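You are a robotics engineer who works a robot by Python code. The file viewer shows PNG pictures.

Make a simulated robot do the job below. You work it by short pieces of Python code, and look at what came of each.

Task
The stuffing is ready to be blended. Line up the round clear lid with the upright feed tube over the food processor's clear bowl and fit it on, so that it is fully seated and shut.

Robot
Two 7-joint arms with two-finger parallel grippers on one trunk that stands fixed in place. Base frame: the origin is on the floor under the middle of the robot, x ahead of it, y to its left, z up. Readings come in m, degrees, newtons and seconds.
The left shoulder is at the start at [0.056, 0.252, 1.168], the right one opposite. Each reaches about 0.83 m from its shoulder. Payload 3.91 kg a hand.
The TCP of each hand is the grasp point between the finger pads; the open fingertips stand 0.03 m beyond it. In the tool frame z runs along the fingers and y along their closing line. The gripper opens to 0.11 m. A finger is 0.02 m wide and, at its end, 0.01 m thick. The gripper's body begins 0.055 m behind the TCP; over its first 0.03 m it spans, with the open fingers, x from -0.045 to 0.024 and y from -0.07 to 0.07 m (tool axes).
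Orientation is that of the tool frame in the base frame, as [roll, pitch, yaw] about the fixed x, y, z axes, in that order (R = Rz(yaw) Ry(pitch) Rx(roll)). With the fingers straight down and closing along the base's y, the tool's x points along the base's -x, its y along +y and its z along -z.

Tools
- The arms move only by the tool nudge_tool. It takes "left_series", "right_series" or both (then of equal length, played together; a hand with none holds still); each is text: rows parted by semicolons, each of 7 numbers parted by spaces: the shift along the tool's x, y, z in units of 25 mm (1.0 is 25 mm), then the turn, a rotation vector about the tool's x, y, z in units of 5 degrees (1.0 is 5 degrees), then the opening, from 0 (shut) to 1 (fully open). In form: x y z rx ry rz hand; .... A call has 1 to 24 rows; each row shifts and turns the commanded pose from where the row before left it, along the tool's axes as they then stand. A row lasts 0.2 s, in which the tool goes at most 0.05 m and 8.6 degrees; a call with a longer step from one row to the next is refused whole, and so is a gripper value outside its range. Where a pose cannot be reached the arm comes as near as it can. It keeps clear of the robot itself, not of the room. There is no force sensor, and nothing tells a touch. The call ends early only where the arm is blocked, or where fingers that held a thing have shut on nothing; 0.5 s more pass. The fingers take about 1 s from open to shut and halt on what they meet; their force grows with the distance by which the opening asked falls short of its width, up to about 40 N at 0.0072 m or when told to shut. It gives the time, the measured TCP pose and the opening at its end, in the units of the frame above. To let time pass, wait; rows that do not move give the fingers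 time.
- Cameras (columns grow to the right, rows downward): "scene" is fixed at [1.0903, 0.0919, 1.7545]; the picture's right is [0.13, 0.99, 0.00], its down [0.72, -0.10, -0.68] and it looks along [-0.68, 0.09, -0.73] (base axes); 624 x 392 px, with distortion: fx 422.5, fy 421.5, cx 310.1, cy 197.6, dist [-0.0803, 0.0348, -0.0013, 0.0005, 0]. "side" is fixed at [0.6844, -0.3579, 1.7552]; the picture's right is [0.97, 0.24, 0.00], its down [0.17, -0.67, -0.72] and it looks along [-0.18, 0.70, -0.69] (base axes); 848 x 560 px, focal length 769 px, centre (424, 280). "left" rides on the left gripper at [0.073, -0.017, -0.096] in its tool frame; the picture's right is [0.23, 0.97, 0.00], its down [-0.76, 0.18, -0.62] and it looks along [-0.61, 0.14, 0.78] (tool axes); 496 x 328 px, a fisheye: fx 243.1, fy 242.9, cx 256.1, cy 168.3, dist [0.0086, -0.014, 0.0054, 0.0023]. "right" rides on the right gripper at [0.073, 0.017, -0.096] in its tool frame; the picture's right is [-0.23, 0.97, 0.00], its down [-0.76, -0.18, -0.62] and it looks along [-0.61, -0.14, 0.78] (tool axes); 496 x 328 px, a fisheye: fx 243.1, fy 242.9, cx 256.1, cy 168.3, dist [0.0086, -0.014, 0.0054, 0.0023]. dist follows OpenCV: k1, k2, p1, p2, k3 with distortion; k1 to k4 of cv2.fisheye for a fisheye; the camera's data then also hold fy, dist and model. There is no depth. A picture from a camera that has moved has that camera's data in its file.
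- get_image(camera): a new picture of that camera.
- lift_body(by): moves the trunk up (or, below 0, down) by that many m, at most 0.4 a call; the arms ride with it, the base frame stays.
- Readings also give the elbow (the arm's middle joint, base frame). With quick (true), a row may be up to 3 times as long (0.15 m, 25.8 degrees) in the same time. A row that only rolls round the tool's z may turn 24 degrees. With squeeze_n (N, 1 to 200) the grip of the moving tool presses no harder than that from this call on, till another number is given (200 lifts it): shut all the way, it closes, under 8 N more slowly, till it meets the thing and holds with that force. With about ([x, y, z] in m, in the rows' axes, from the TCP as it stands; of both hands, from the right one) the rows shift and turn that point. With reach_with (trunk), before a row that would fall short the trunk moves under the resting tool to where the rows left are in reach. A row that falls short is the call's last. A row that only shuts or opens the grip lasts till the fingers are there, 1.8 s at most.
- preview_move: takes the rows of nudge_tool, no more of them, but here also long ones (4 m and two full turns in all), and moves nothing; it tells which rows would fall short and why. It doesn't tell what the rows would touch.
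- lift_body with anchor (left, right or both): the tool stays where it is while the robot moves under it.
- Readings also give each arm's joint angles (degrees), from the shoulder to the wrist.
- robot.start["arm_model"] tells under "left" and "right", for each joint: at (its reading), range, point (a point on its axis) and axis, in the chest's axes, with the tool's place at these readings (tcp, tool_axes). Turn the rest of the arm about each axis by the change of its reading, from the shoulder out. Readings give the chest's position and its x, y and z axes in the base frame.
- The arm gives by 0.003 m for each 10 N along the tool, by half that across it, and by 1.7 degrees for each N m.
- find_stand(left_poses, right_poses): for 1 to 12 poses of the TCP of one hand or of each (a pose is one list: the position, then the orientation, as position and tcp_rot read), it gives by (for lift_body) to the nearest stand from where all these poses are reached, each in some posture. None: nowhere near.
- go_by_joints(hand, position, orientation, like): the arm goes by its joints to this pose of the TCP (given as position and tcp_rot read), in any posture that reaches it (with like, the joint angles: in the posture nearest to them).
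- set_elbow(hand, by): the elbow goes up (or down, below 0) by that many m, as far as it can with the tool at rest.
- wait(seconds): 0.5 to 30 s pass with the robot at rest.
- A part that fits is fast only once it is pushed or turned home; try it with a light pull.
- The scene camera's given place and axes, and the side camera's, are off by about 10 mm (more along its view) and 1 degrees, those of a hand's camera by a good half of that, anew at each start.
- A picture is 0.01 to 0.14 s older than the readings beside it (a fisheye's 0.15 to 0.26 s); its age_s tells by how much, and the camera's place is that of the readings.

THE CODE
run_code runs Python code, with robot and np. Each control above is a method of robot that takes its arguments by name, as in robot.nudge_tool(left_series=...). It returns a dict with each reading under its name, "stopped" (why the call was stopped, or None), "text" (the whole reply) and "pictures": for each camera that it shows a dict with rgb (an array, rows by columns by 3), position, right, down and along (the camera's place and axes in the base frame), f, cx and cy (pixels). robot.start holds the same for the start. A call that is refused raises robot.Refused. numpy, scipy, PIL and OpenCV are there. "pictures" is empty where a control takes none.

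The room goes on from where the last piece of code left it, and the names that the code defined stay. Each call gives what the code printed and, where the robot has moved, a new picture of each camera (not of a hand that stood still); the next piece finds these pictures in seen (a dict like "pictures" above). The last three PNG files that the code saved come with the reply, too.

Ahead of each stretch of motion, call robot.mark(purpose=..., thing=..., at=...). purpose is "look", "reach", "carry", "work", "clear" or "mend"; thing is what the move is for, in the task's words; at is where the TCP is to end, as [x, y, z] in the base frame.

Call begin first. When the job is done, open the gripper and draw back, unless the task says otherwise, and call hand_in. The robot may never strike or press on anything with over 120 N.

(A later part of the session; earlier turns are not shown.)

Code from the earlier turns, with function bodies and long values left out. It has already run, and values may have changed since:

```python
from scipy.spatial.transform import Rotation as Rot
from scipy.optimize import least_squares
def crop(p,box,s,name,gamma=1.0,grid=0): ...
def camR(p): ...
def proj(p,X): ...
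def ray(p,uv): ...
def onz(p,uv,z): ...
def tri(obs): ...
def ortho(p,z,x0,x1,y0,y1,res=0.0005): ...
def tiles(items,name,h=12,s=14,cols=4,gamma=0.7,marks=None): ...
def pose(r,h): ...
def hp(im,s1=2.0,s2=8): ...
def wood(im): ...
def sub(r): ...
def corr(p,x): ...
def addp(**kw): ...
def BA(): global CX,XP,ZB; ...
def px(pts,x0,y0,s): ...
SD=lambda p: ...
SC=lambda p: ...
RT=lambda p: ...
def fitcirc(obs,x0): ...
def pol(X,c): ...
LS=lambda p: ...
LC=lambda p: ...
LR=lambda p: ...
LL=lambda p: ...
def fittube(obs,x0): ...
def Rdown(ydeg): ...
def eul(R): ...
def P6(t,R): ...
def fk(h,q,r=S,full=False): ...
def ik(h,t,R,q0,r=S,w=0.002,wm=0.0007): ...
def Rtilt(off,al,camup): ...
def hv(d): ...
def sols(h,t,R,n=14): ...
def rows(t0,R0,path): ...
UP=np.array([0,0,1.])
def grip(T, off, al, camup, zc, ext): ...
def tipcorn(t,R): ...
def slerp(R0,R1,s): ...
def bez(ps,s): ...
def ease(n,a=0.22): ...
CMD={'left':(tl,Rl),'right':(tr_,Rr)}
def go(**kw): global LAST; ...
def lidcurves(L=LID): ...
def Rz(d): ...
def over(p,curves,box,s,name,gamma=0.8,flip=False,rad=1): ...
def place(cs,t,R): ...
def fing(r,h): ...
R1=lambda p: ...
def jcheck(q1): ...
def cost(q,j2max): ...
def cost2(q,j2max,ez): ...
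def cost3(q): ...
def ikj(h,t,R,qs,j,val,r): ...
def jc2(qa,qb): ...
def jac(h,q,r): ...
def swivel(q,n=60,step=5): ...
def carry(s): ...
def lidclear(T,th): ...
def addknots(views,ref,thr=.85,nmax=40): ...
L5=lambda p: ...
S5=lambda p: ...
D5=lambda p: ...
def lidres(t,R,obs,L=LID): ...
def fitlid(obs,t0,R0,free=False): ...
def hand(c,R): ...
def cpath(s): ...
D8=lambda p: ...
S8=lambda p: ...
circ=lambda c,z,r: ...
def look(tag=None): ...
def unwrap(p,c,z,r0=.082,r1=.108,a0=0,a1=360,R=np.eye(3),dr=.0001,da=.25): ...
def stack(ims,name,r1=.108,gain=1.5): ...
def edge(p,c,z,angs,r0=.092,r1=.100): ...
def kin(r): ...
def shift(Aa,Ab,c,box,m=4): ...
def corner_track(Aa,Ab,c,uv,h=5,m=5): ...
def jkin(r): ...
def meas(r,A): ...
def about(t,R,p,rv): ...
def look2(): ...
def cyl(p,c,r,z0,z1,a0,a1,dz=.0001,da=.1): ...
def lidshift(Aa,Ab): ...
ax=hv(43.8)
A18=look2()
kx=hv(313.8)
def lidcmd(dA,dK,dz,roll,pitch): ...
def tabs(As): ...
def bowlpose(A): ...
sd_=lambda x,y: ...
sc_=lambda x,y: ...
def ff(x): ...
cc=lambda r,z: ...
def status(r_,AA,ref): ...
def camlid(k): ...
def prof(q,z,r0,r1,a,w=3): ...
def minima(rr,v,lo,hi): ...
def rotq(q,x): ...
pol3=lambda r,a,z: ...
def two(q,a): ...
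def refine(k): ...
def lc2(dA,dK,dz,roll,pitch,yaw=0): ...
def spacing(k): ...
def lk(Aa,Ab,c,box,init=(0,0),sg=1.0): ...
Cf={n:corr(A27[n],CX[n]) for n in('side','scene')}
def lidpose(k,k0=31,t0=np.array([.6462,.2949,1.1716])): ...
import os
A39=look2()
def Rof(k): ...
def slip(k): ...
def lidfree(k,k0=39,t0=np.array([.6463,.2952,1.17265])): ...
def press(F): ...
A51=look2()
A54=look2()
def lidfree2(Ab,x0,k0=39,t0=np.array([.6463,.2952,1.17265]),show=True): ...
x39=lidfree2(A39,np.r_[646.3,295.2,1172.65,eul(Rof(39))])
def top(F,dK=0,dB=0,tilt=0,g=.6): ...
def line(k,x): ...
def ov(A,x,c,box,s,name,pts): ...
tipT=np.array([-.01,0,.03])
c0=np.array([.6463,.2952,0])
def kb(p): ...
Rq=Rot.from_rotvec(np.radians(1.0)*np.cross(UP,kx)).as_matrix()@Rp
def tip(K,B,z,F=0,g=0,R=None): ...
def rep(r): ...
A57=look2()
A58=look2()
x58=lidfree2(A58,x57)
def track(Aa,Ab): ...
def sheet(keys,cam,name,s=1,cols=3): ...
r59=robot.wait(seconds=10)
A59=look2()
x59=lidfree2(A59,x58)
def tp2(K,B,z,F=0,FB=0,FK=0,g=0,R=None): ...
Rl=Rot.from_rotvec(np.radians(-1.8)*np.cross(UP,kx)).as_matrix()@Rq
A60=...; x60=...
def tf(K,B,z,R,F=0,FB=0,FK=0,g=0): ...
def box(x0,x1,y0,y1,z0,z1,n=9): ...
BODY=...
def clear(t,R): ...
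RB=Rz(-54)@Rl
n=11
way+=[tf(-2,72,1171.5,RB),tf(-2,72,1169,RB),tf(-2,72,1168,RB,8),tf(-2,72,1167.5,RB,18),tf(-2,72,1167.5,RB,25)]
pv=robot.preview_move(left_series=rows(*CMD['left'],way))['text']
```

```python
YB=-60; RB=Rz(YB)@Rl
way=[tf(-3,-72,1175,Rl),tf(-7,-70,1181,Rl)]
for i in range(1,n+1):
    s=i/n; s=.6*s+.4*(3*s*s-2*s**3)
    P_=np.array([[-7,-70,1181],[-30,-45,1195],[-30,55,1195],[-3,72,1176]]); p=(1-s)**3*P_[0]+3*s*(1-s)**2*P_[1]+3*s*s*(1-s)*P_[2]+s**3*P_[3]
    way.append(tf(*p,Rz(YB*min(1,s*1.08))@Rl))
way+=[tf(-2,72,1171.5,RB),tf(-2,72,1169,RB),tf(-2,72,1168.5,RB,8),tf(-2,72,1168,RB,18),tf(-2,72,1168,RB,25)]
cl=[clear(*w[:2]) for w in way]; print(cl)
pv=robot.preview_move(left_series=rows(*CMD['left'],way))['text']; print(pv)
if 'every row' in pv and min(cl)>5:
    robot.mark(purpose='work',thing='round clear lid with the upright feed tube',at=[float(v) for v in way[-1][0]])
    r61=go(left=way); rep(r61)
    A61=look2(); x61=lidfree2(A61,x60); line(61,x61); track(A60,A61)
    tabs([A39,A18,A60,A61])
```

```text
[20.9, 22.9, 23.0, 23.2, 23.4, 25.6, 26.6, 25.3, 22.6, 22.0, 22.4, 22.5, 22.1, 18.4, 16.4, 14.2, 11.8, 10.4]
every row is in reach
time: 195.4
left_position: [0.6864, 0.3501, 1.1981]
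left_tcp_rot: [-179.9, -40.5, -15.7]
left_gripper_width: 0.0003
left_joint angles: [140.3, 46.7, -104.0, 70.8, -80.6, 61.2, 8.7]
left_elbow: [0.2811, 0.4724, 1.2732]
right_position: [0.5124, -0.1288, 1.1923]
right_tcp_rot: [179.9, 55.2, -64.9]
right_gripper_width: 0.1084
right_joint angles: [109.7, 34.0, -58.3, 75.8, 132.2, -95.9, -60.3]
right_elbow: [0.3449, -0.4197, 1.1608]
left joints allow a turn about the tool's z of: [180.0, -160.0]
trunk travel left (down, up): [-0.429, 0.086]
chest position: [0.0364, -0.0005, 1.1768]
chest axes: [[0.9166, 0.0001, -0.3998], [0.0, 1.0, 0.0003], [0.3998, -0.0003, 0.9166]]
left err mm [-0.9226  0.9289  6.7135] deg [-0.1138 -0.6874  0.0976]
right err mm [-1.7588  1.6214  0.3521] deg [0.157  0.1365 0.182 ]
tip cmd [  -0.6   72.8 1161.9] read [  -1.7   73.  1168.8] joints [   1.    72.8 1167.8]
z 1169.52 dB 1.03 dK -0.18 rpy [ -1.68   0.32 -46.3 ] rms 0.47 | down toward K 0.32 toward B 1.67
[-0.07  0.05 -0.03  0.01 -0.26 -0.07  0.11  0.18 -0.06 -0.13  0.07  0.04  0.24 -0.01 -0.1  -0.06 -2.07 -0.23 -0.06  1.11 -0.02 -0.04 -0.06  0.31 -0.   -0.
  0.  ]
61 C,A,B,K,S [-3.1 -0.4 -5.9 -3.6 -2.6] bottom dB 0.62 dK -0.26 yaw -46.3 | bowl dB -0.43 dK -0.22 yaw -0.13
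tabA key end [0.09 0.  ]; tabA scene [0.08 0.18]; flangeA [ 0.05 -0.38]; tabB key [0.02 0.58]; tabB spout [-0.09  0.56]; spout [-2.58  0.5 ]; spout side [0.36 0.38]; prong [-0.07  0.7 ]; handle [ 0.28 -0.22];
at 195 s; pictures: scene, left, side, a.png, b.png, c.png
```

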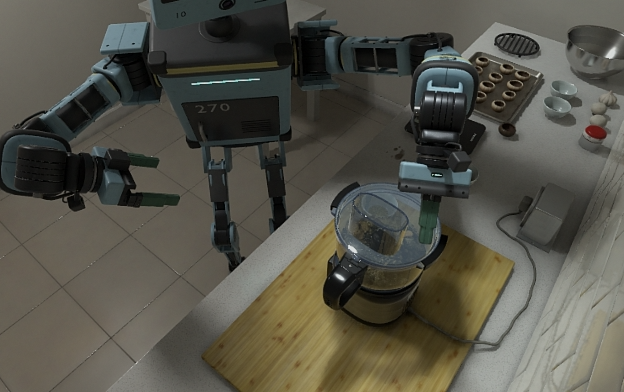

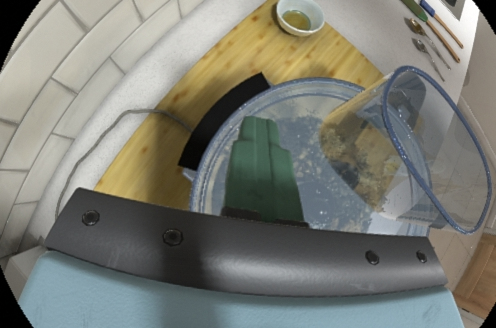

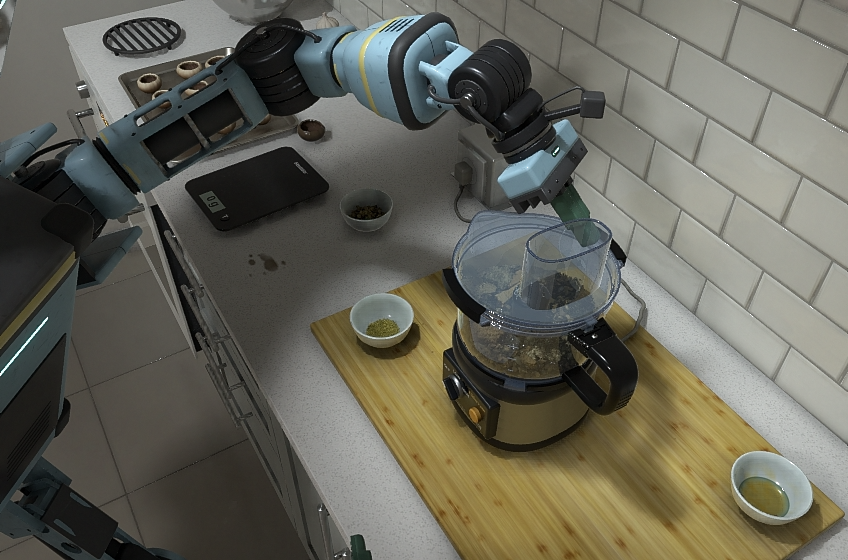

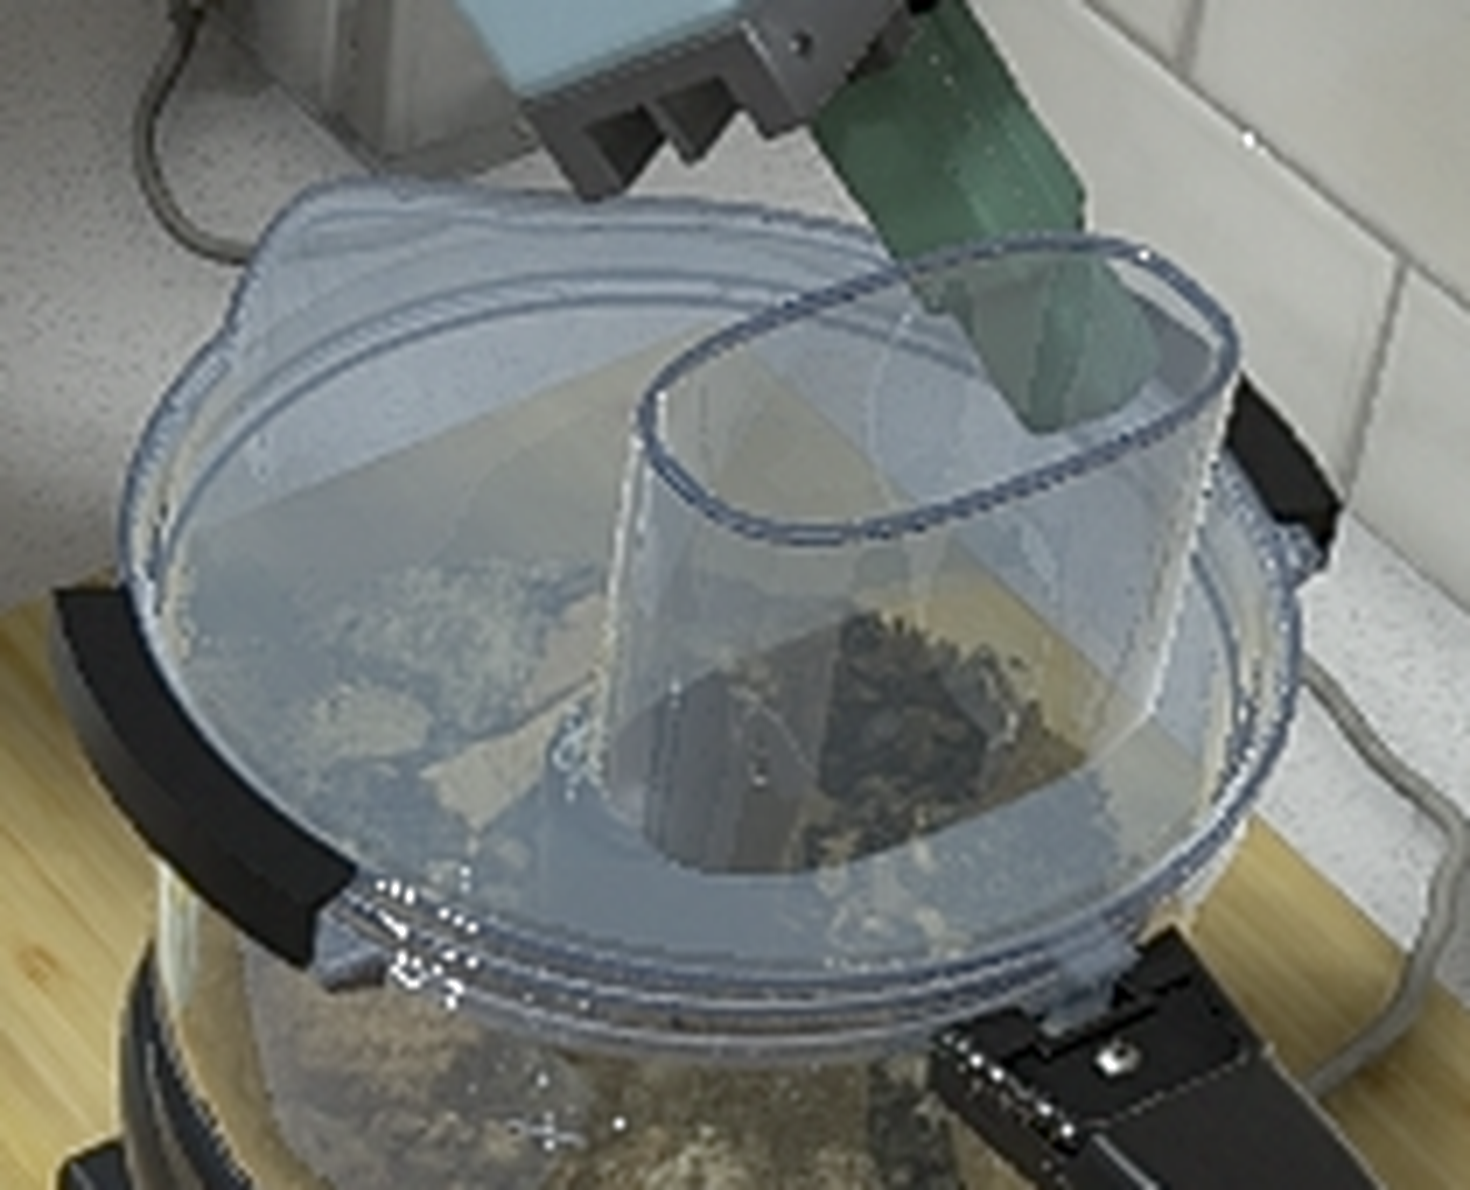

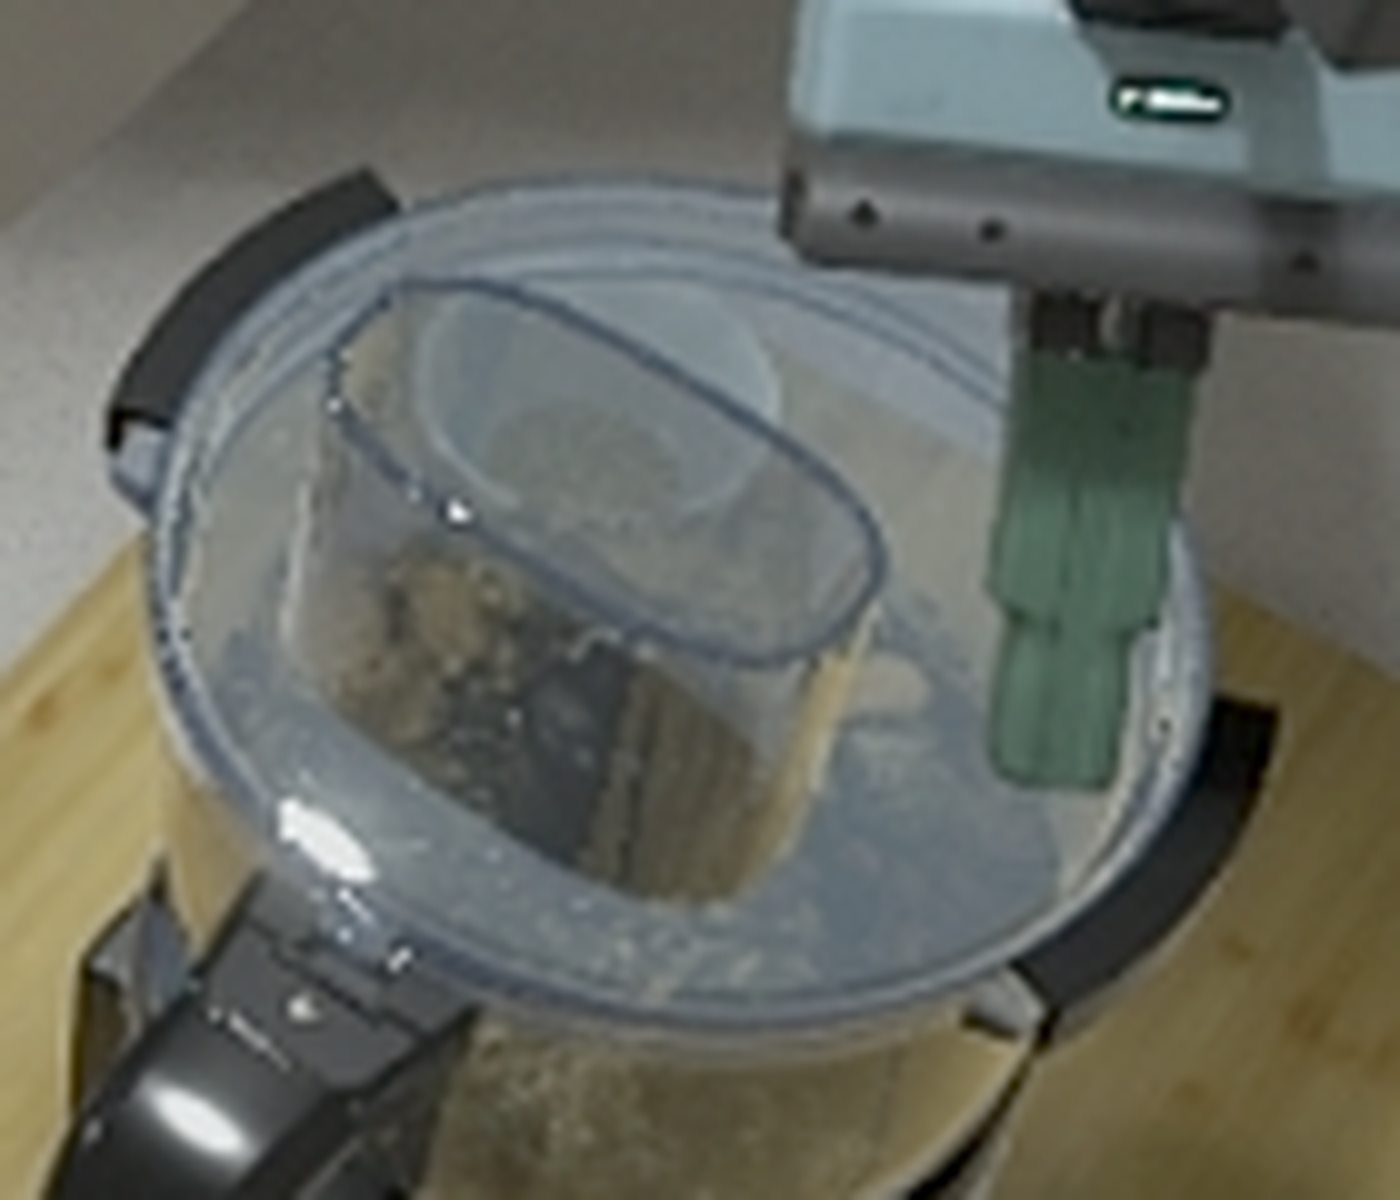

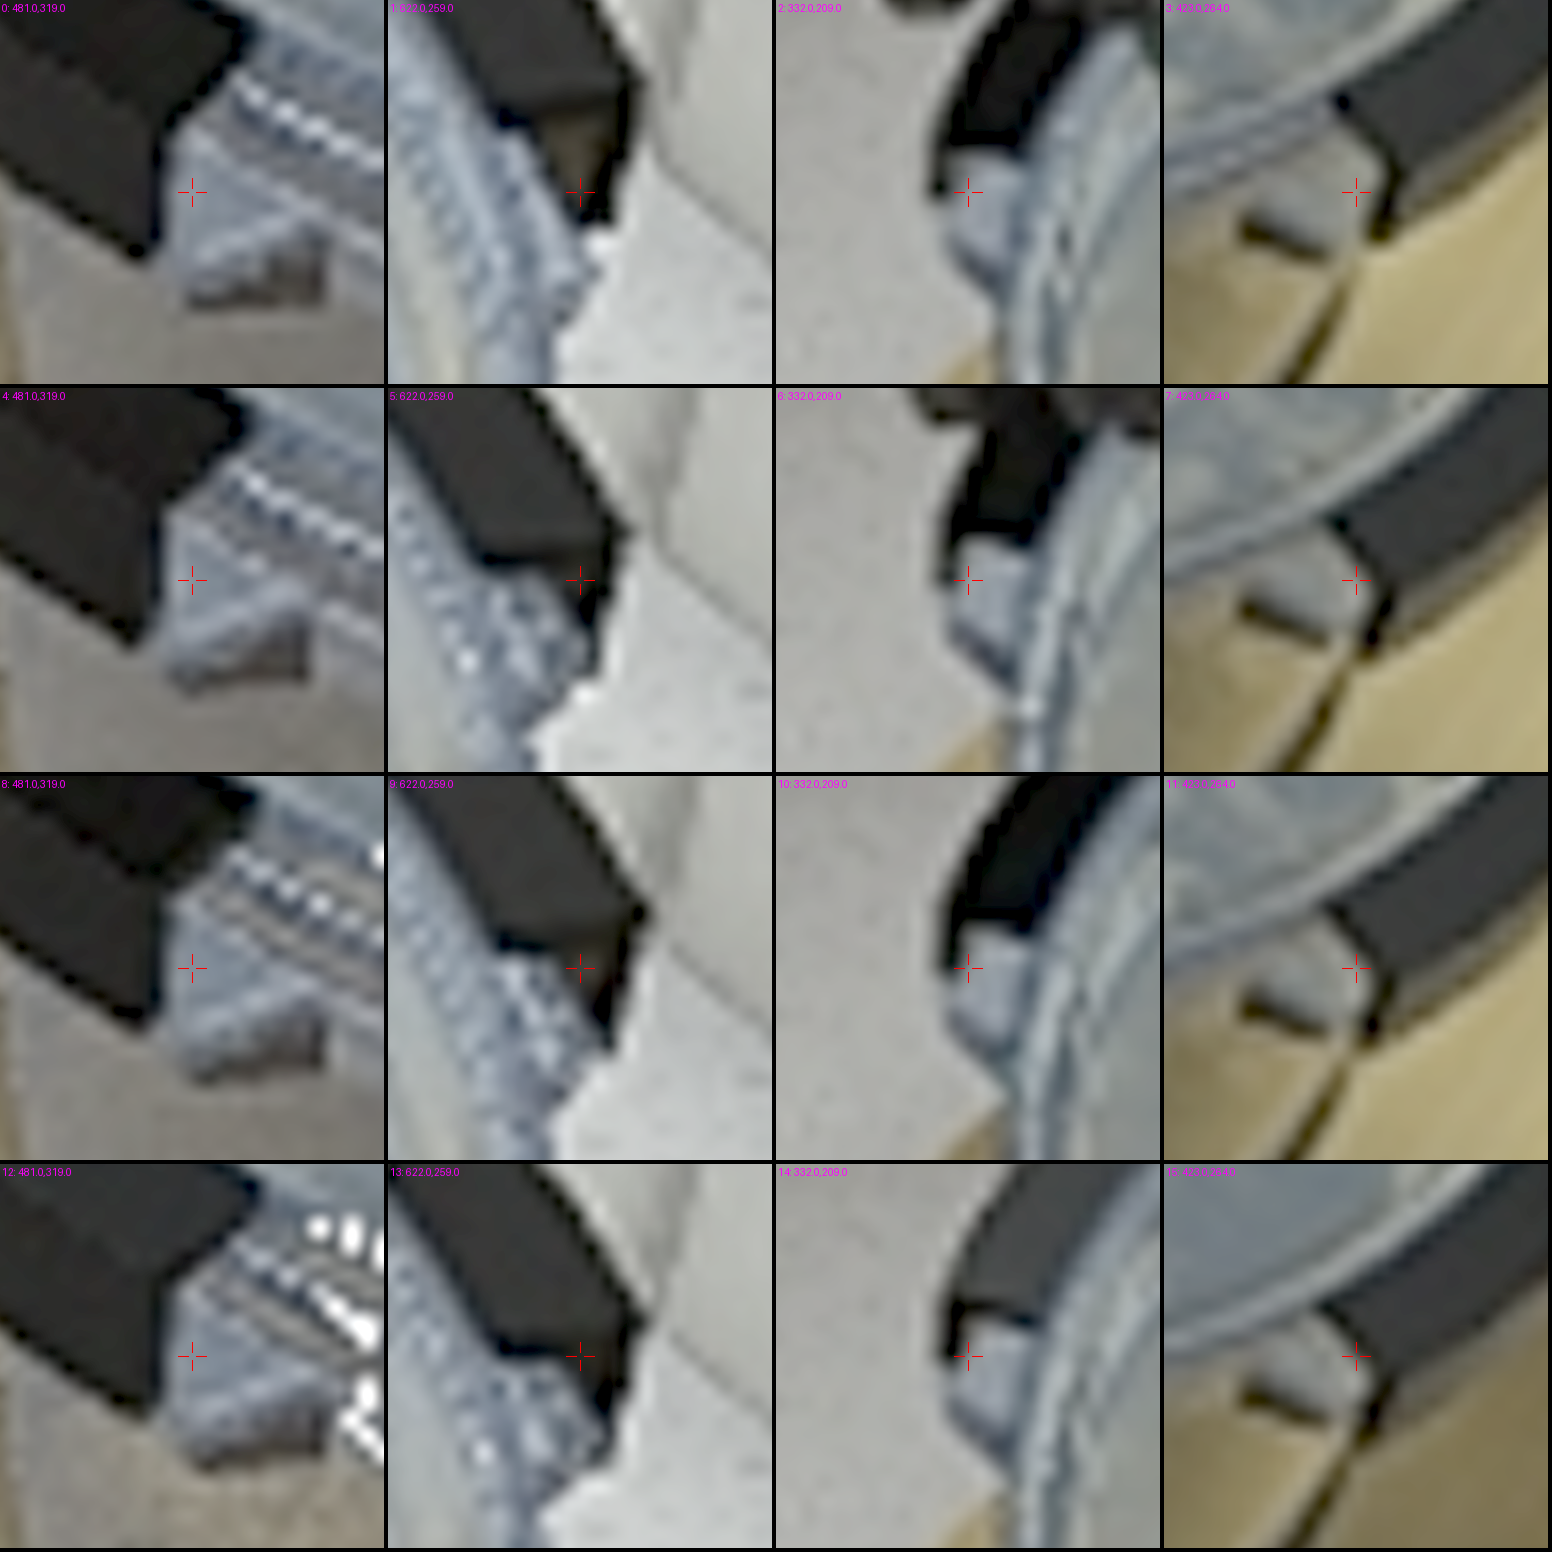

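```python
way=[tf(-2,72,1168,RB,F,FB) for F,FB in((38,-3),(50,-6),(55,-12),(55,-20),(42,-20),(30,-18),(22,-16),(18,-14))]
r62=go(left=way); rep(r62)
A62=look2(); x62=lidfree2(A62,x61); line(62,x62); track(A61,A62)
tabs([A39,A60,A61,A62]); os.remove('b.png')
```

```text
time: 197.2
left_position: [0.6862, 0.35, 1.198]
left_tcp_rot: [-179.7, -40.9, -15.7]
left_gripper_width: 0.0003
left_joint angles: [140.4, 47.0, -103.8, 71.5, -81.2, 61.1, 9.3]
left_elbow: [0.2787, 0.4773, 1.2745]
right_position: [0.5145, -0.1306, 1.1926]
right_tcp_rot: [179.9, 55.2, -64.9]
right_gripper_width: 0.1084
right_joint angles: [109.7, 34.0, -58.3, 75.8, 132.2, -96.0, -60.2]
right_elbow: [0.3449, -0.4197, 1.1608]
left joints allow a turn about the tool's z of: [180.0, -160.0]
trunk travel left (down, up): [-0.429, 0.086]
chest position: [0.038, 0.0005, 1.1761]
chest axes: [[0.916, 0.0, -0.4011], [0.0, 1.0, 0.0002], [0.4011, -0.0002, 0.916]]
left err mm [1.5155 2.3386 4.4641] deg [-0.0756 -1.1136  0.2273]
right err mm [ 0.3412 -0.1786  0.6521] deg [0.157  0.1365 0.182 ]
tip cmd [  -1.4   69.9 1164.1] read [  -1.6   73.  1168.8] joints [   0.7   71.7 1169.3]
z 1169.57 dB 0.94 dK -0.18 rpy [ -1.66   0.31 -46.29] rms 0.48 | down toward K 0.32 toward B 1.66
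[-0.12  0.03 -0.07  0.01 -0.23 -0.07  0.18  0.17 -0.04 -0.16  0.05  0.03  0.21 -0.02 -0.06 -0.05 -2.05 -0.17 -0.47  1.27 -0.02 -0.02 -0.09  0.28  0.   -0.
  0.  ]
62 C,A,B,K,S [-3.1 -0.3 -5.8 -3.6 -2.6] bottom dB 0.54 dK -0.26 yaw -46.3 | bowl dB -0.44 dK -0.21 yaw -0.14
tabA key end [-0.03 -0.02]; tabA scene [-0.02 -0.08]; flangeA [-0.02 -0.02]; tabB key [-0.02 -0.04]; tabB spout [0.02 0.02]; spout [ 0.01 -0.09]; spout side [0.06 0.04]; prong [-0.04 -0.06]; handle [-0.06  0.  ];
at 197 s; pictures: scene, side, a.png, c.png
```

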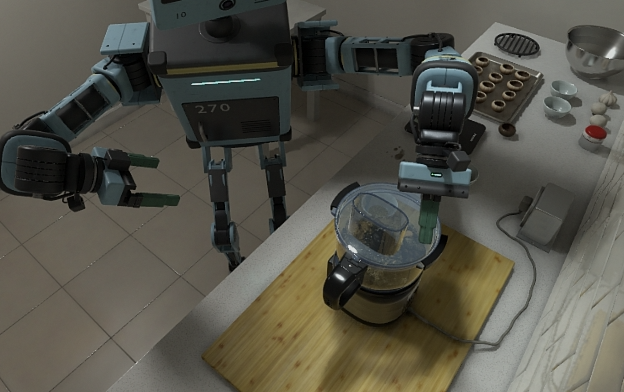

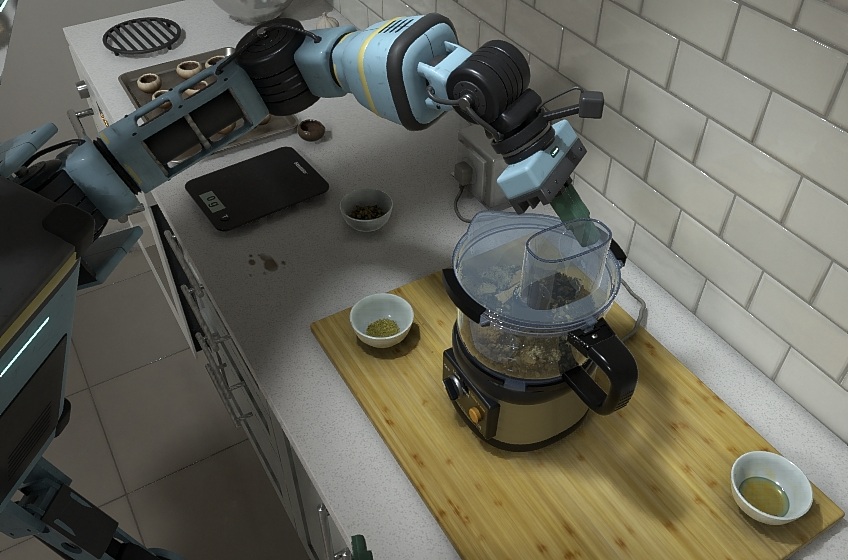

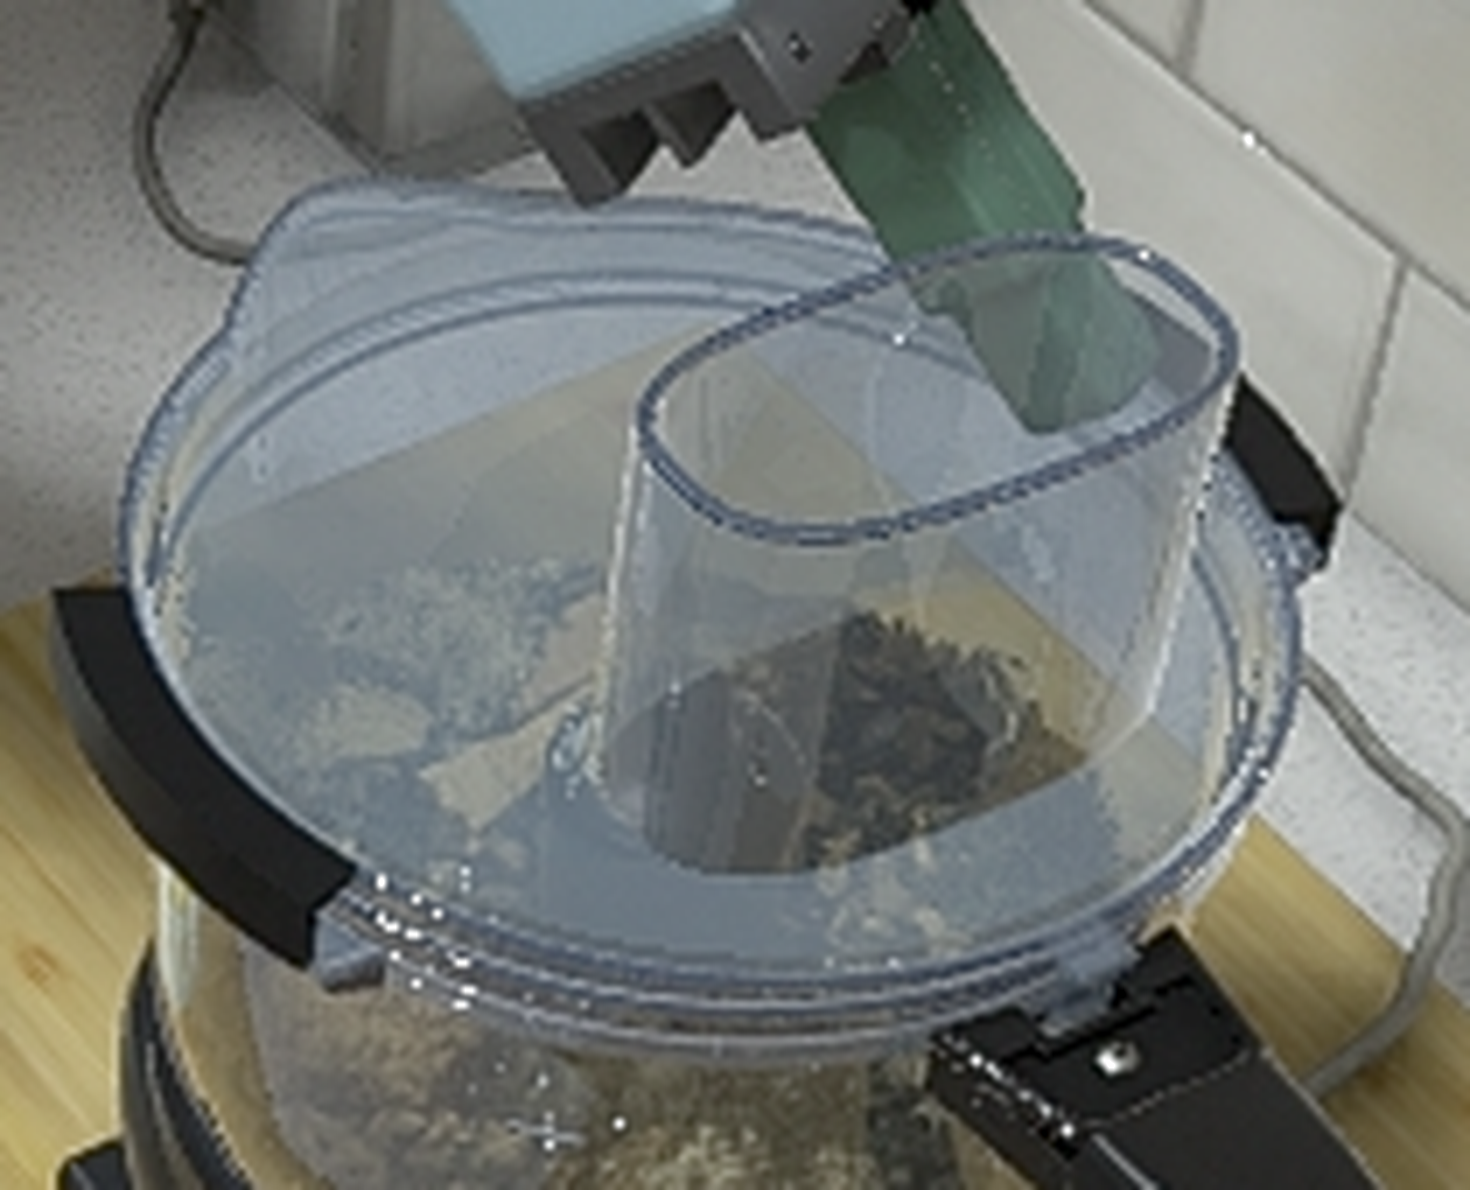

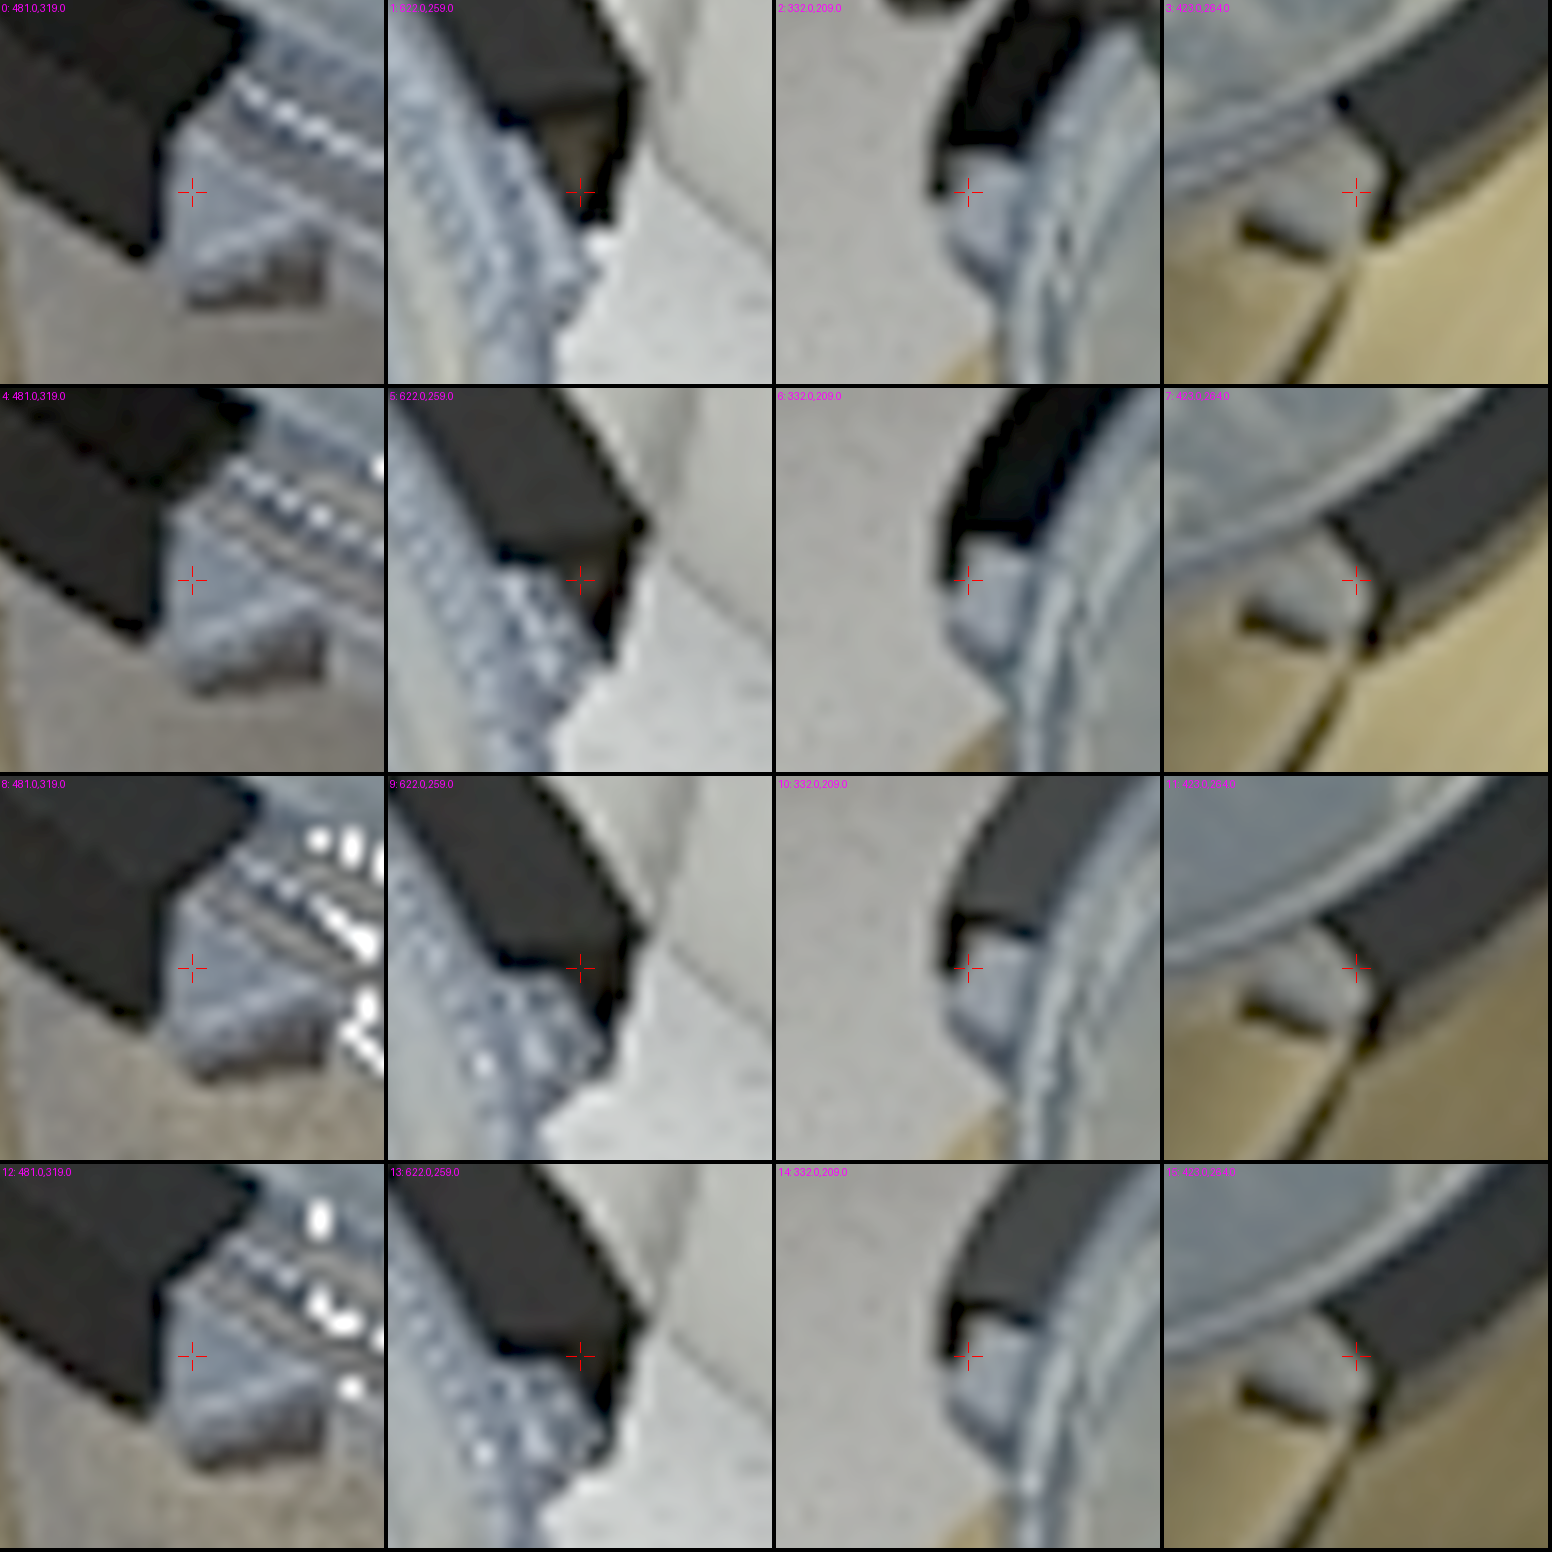

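```python
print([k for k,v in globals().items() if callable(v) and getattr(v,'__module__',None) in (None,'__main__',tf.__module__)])
def bp(c,uv,z):
    return least_squares(lambda p:proj(Cf[c],np.r_[p,z])[0]-uv,[.7,.3]).x
for z in(.88,.9,.92):
    print(z,[kb(np.r_[bp('side',np.array(uv),z),z]) for uv in((660,296),(760,385),(840,455))],[kb(np.r_[bp('scene',np.array(uv),z),z]) for uv in((560,270),(520,370),(600,170))])
crop(A62['side'],(560,200,848,500),4,'a.png',.8); crop(A62['scene'],(380,100,624,392),4,'b.png',.7)
```

```text
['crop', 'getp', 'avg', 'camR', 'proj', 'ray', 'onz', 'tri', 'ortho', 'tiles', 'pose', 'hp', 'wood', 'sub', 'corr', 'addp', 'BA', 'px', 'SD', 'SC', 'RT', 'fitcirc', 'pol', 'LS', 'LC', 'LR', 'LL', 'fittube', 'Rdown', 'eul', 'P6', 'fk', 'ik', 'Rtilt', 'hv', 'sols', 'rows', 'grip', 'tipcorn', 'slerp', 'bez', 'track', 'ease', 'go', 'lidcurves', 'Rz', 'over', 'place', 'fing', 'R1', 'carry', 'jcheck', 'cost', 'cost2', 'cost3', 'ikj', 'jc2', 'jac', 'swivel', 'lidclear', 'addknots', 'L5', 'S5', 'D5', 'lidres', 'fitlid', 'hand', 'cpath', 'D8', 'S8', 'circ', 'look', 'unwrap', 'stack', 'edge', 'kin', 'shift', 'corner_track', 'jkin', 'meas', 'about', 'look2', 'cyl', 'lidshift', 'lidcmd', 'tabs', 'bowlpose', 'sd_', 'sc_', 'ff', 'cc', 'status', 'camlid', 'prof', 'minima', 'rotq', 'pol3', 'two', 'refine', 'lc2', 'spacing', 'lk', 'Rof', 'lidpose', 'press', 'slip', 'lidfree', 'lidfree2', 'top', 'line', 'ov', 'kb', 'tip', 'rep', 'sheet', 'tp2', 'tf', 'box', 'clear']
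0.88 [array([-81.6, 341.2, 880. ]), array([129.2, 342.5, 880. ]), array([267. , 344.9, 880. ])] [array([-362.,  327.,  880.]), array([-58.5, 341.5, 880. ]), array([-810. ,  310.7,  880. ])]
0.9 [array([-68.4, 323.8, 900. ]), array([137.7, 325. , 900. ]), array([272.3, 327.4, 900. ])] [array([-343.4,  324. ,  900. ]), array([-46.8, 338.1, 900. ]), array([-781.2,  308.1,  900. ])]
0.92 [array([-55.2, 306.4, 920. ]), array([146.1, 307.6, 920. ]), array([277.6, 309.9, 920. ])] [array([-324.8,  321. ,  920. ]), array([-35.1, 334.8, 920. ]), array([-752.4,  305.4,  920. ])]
at 197 s; pictures: a.png, b.png
```

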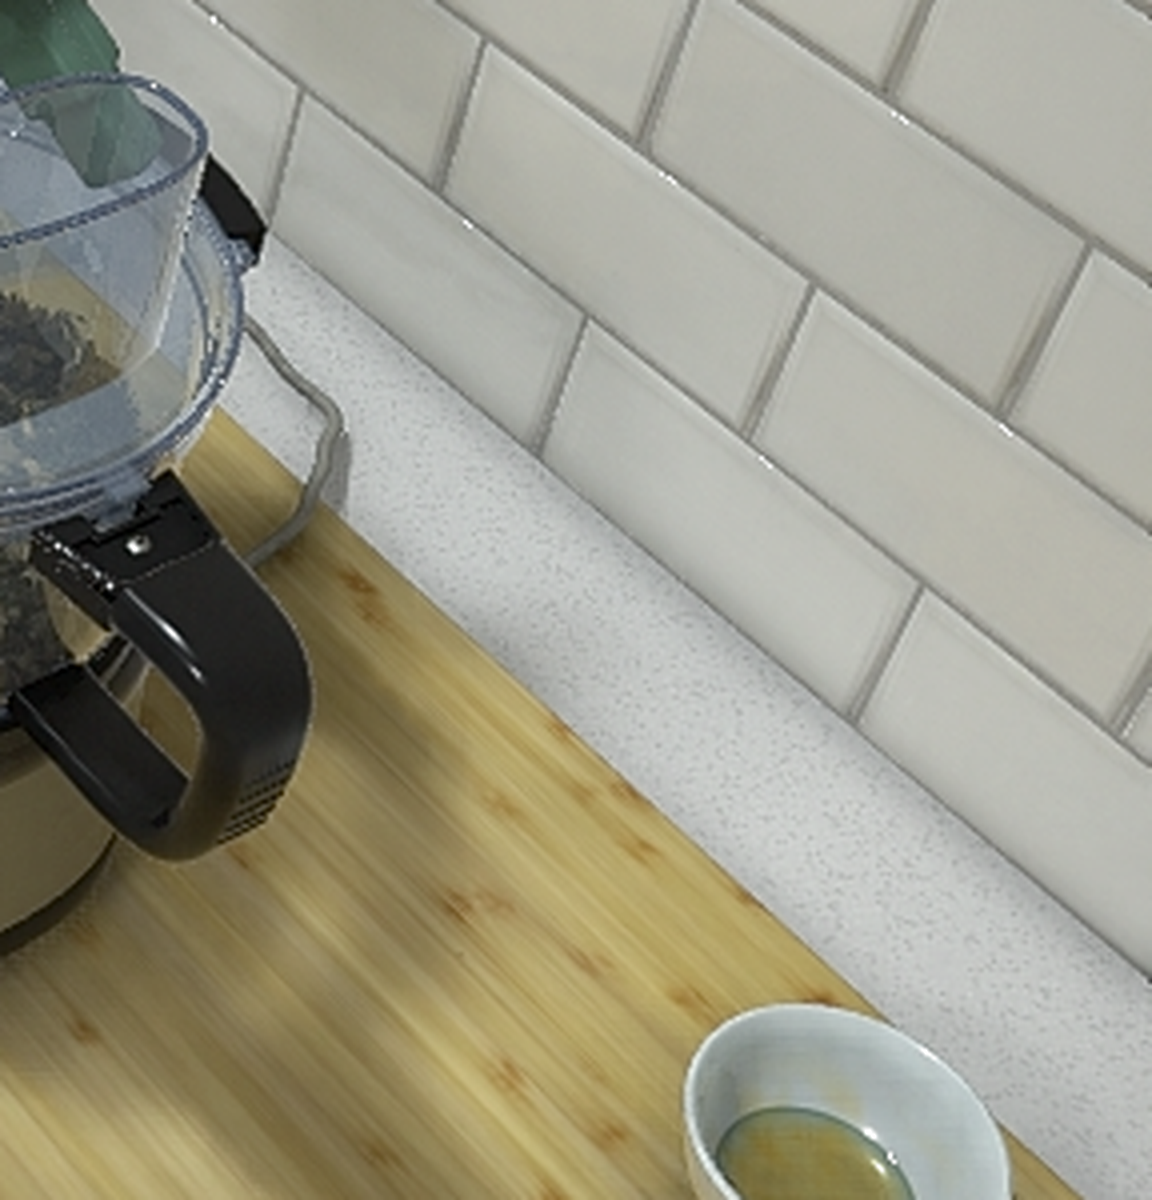

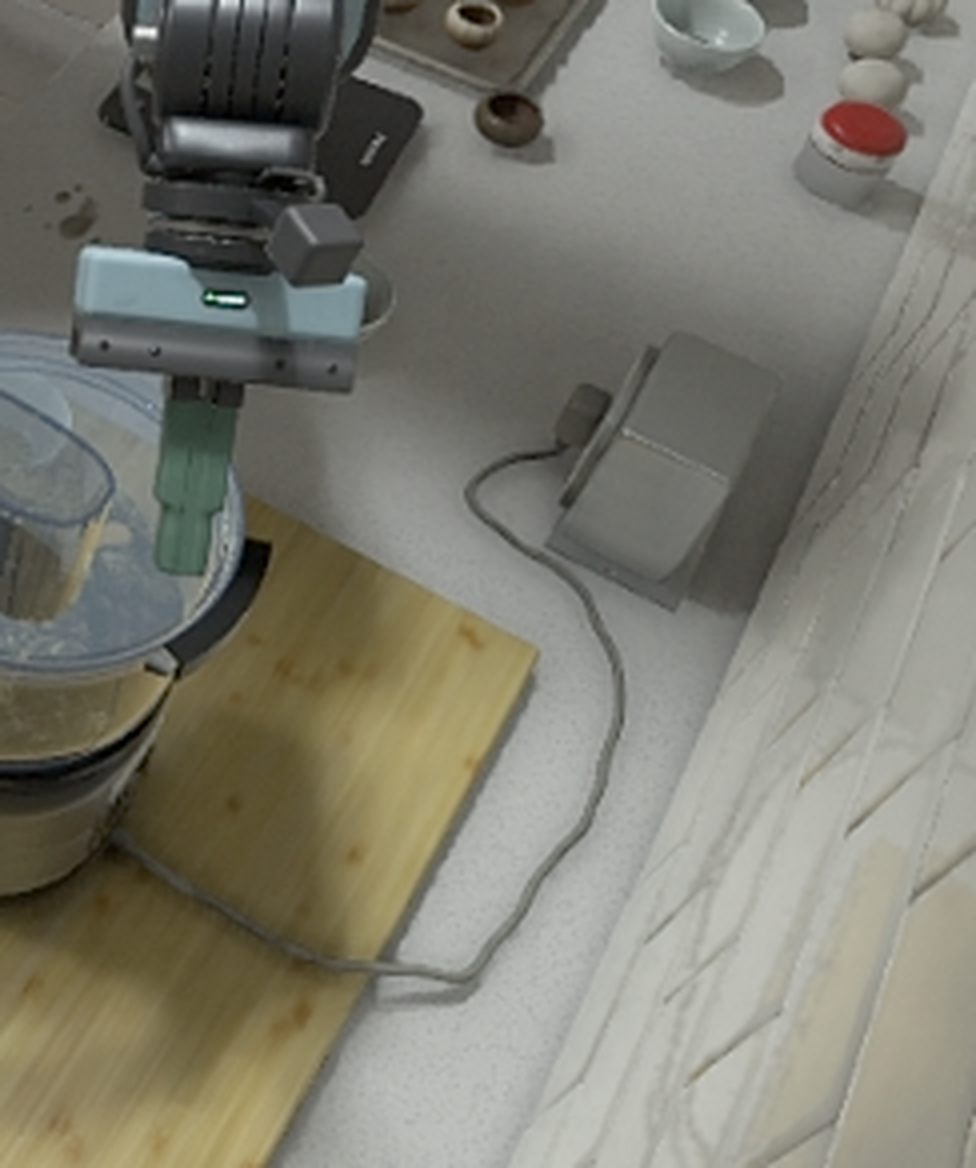

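```python
way=[tf(-2,72,1168,RB,8,-8),tf(-2,72,1170,RB),tf(-2,78,1175,RB),tf(-2,94,1177,RB),tf(-1,113,1176,RB),tf(-1,125,1172,RB),tf(-1,128,1165,RB),tf(-1,126,1160.5,RB),tf(-1,124,1160,RB)]
pv=robot.preview_move(left_series=rows(*CMD['left'],way))['text']; print(pv)
if 'every row' in pv:
    robot.mark(purpose='work',thing='round clear lid with the upright feed tube',at=[float(v) for v in way[-1][0]])
    r63=go(left=way); rep(r63)
    A63=look2(); x63=lidfree2(A63,x62); line(63,x63); track(A62,A63)
    crop(A63['left'],(130,40,430,240),5,'c.png',.7)
```

```text
every row is in reach
time: 199.5
left_position: [0.7245, 0.3839, 1.1887]
left_tcp_rot: [-179.9, -39.9, -15.7]
left_gripper_width: 0.0003
left_joint angles: [135.2, 41.3, -100.8, 53.3, -76.4, 62.7, -4.4]
left_elbow: [0.3065, 0.4485, 1.264]
right_position: [0.5148, -0.1303, 1.1926]
right_tcp_rot: [179.9, 55.2, -64.9]
right_gripper_width: 0.1084
right_joint angles: [109.7, 34.0, -58.3, 75.8, 132.2, -96.0, -60.2]
right_elbow: [0.3449, -0.4197, 1.1608]
left joints allow a turn about the tool's z of: [160.0, -180.0]
trunk travel left (down, up): [-0.429, 0.086]
chest position: [0.0383, 0.0007, 1.1763]
chest axes: [[0.9161, 0.0, -0.401], [0.0, 1.0, 0.0], [0.401, 0.0, 0.9161]]
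left err mm [ 0.4864 -0.9725 -0.7481] deg [ 0.0491 -0.1099  0.0972]
right err mm [0.6412 0.1214 0.6521] deg [0.157  0.1365 0.182 ]
tip cmd [  -1.  124. 1160.] read [   0.   123.8 1159.3] joints [  -0.1  124.6 1158.6]
z 1170.64 dB 0.65 dK -0.08 rpy [ -1.11   0.52 -46.31] rms 1.2 | down toward K 0.52 toward B 1.11
[ 0.07  0.   -0.12 -0.02 -0.19  0.02 -0.17 -0.57  0.05 -0.3  -0.    0.14 -0.46 -6.25 -0.05  0.02 -0.24 -0.03 -0.19  0.82  0.02 -0.09  0.03  0.17  0.01  0.
 -0.  ]
63 C,A,B,K,S [-2.  -0.2 -3.8 -2.8 -1.2] bottom dB 0.38 dK -0.20 yaw -46.3 | bowl dB -0.49 dK -0.22 yaw -0.13
tabA key end [-0.1  -0.02]; tabA scene [-0.02 -0.1 ]; flangeA [-0.03  0.01]; tabB key [-0.01 -0.57]; tabB spout [-1.09 -0.85]; spout [ 1.33 -7.22]; spout side [-0.38 -0.45]; prong [ 0.08 -0.61]; handle [-0.04  0.01];
at 199 s; pictures: scene, left, side, a.png, b.png, c.png
```

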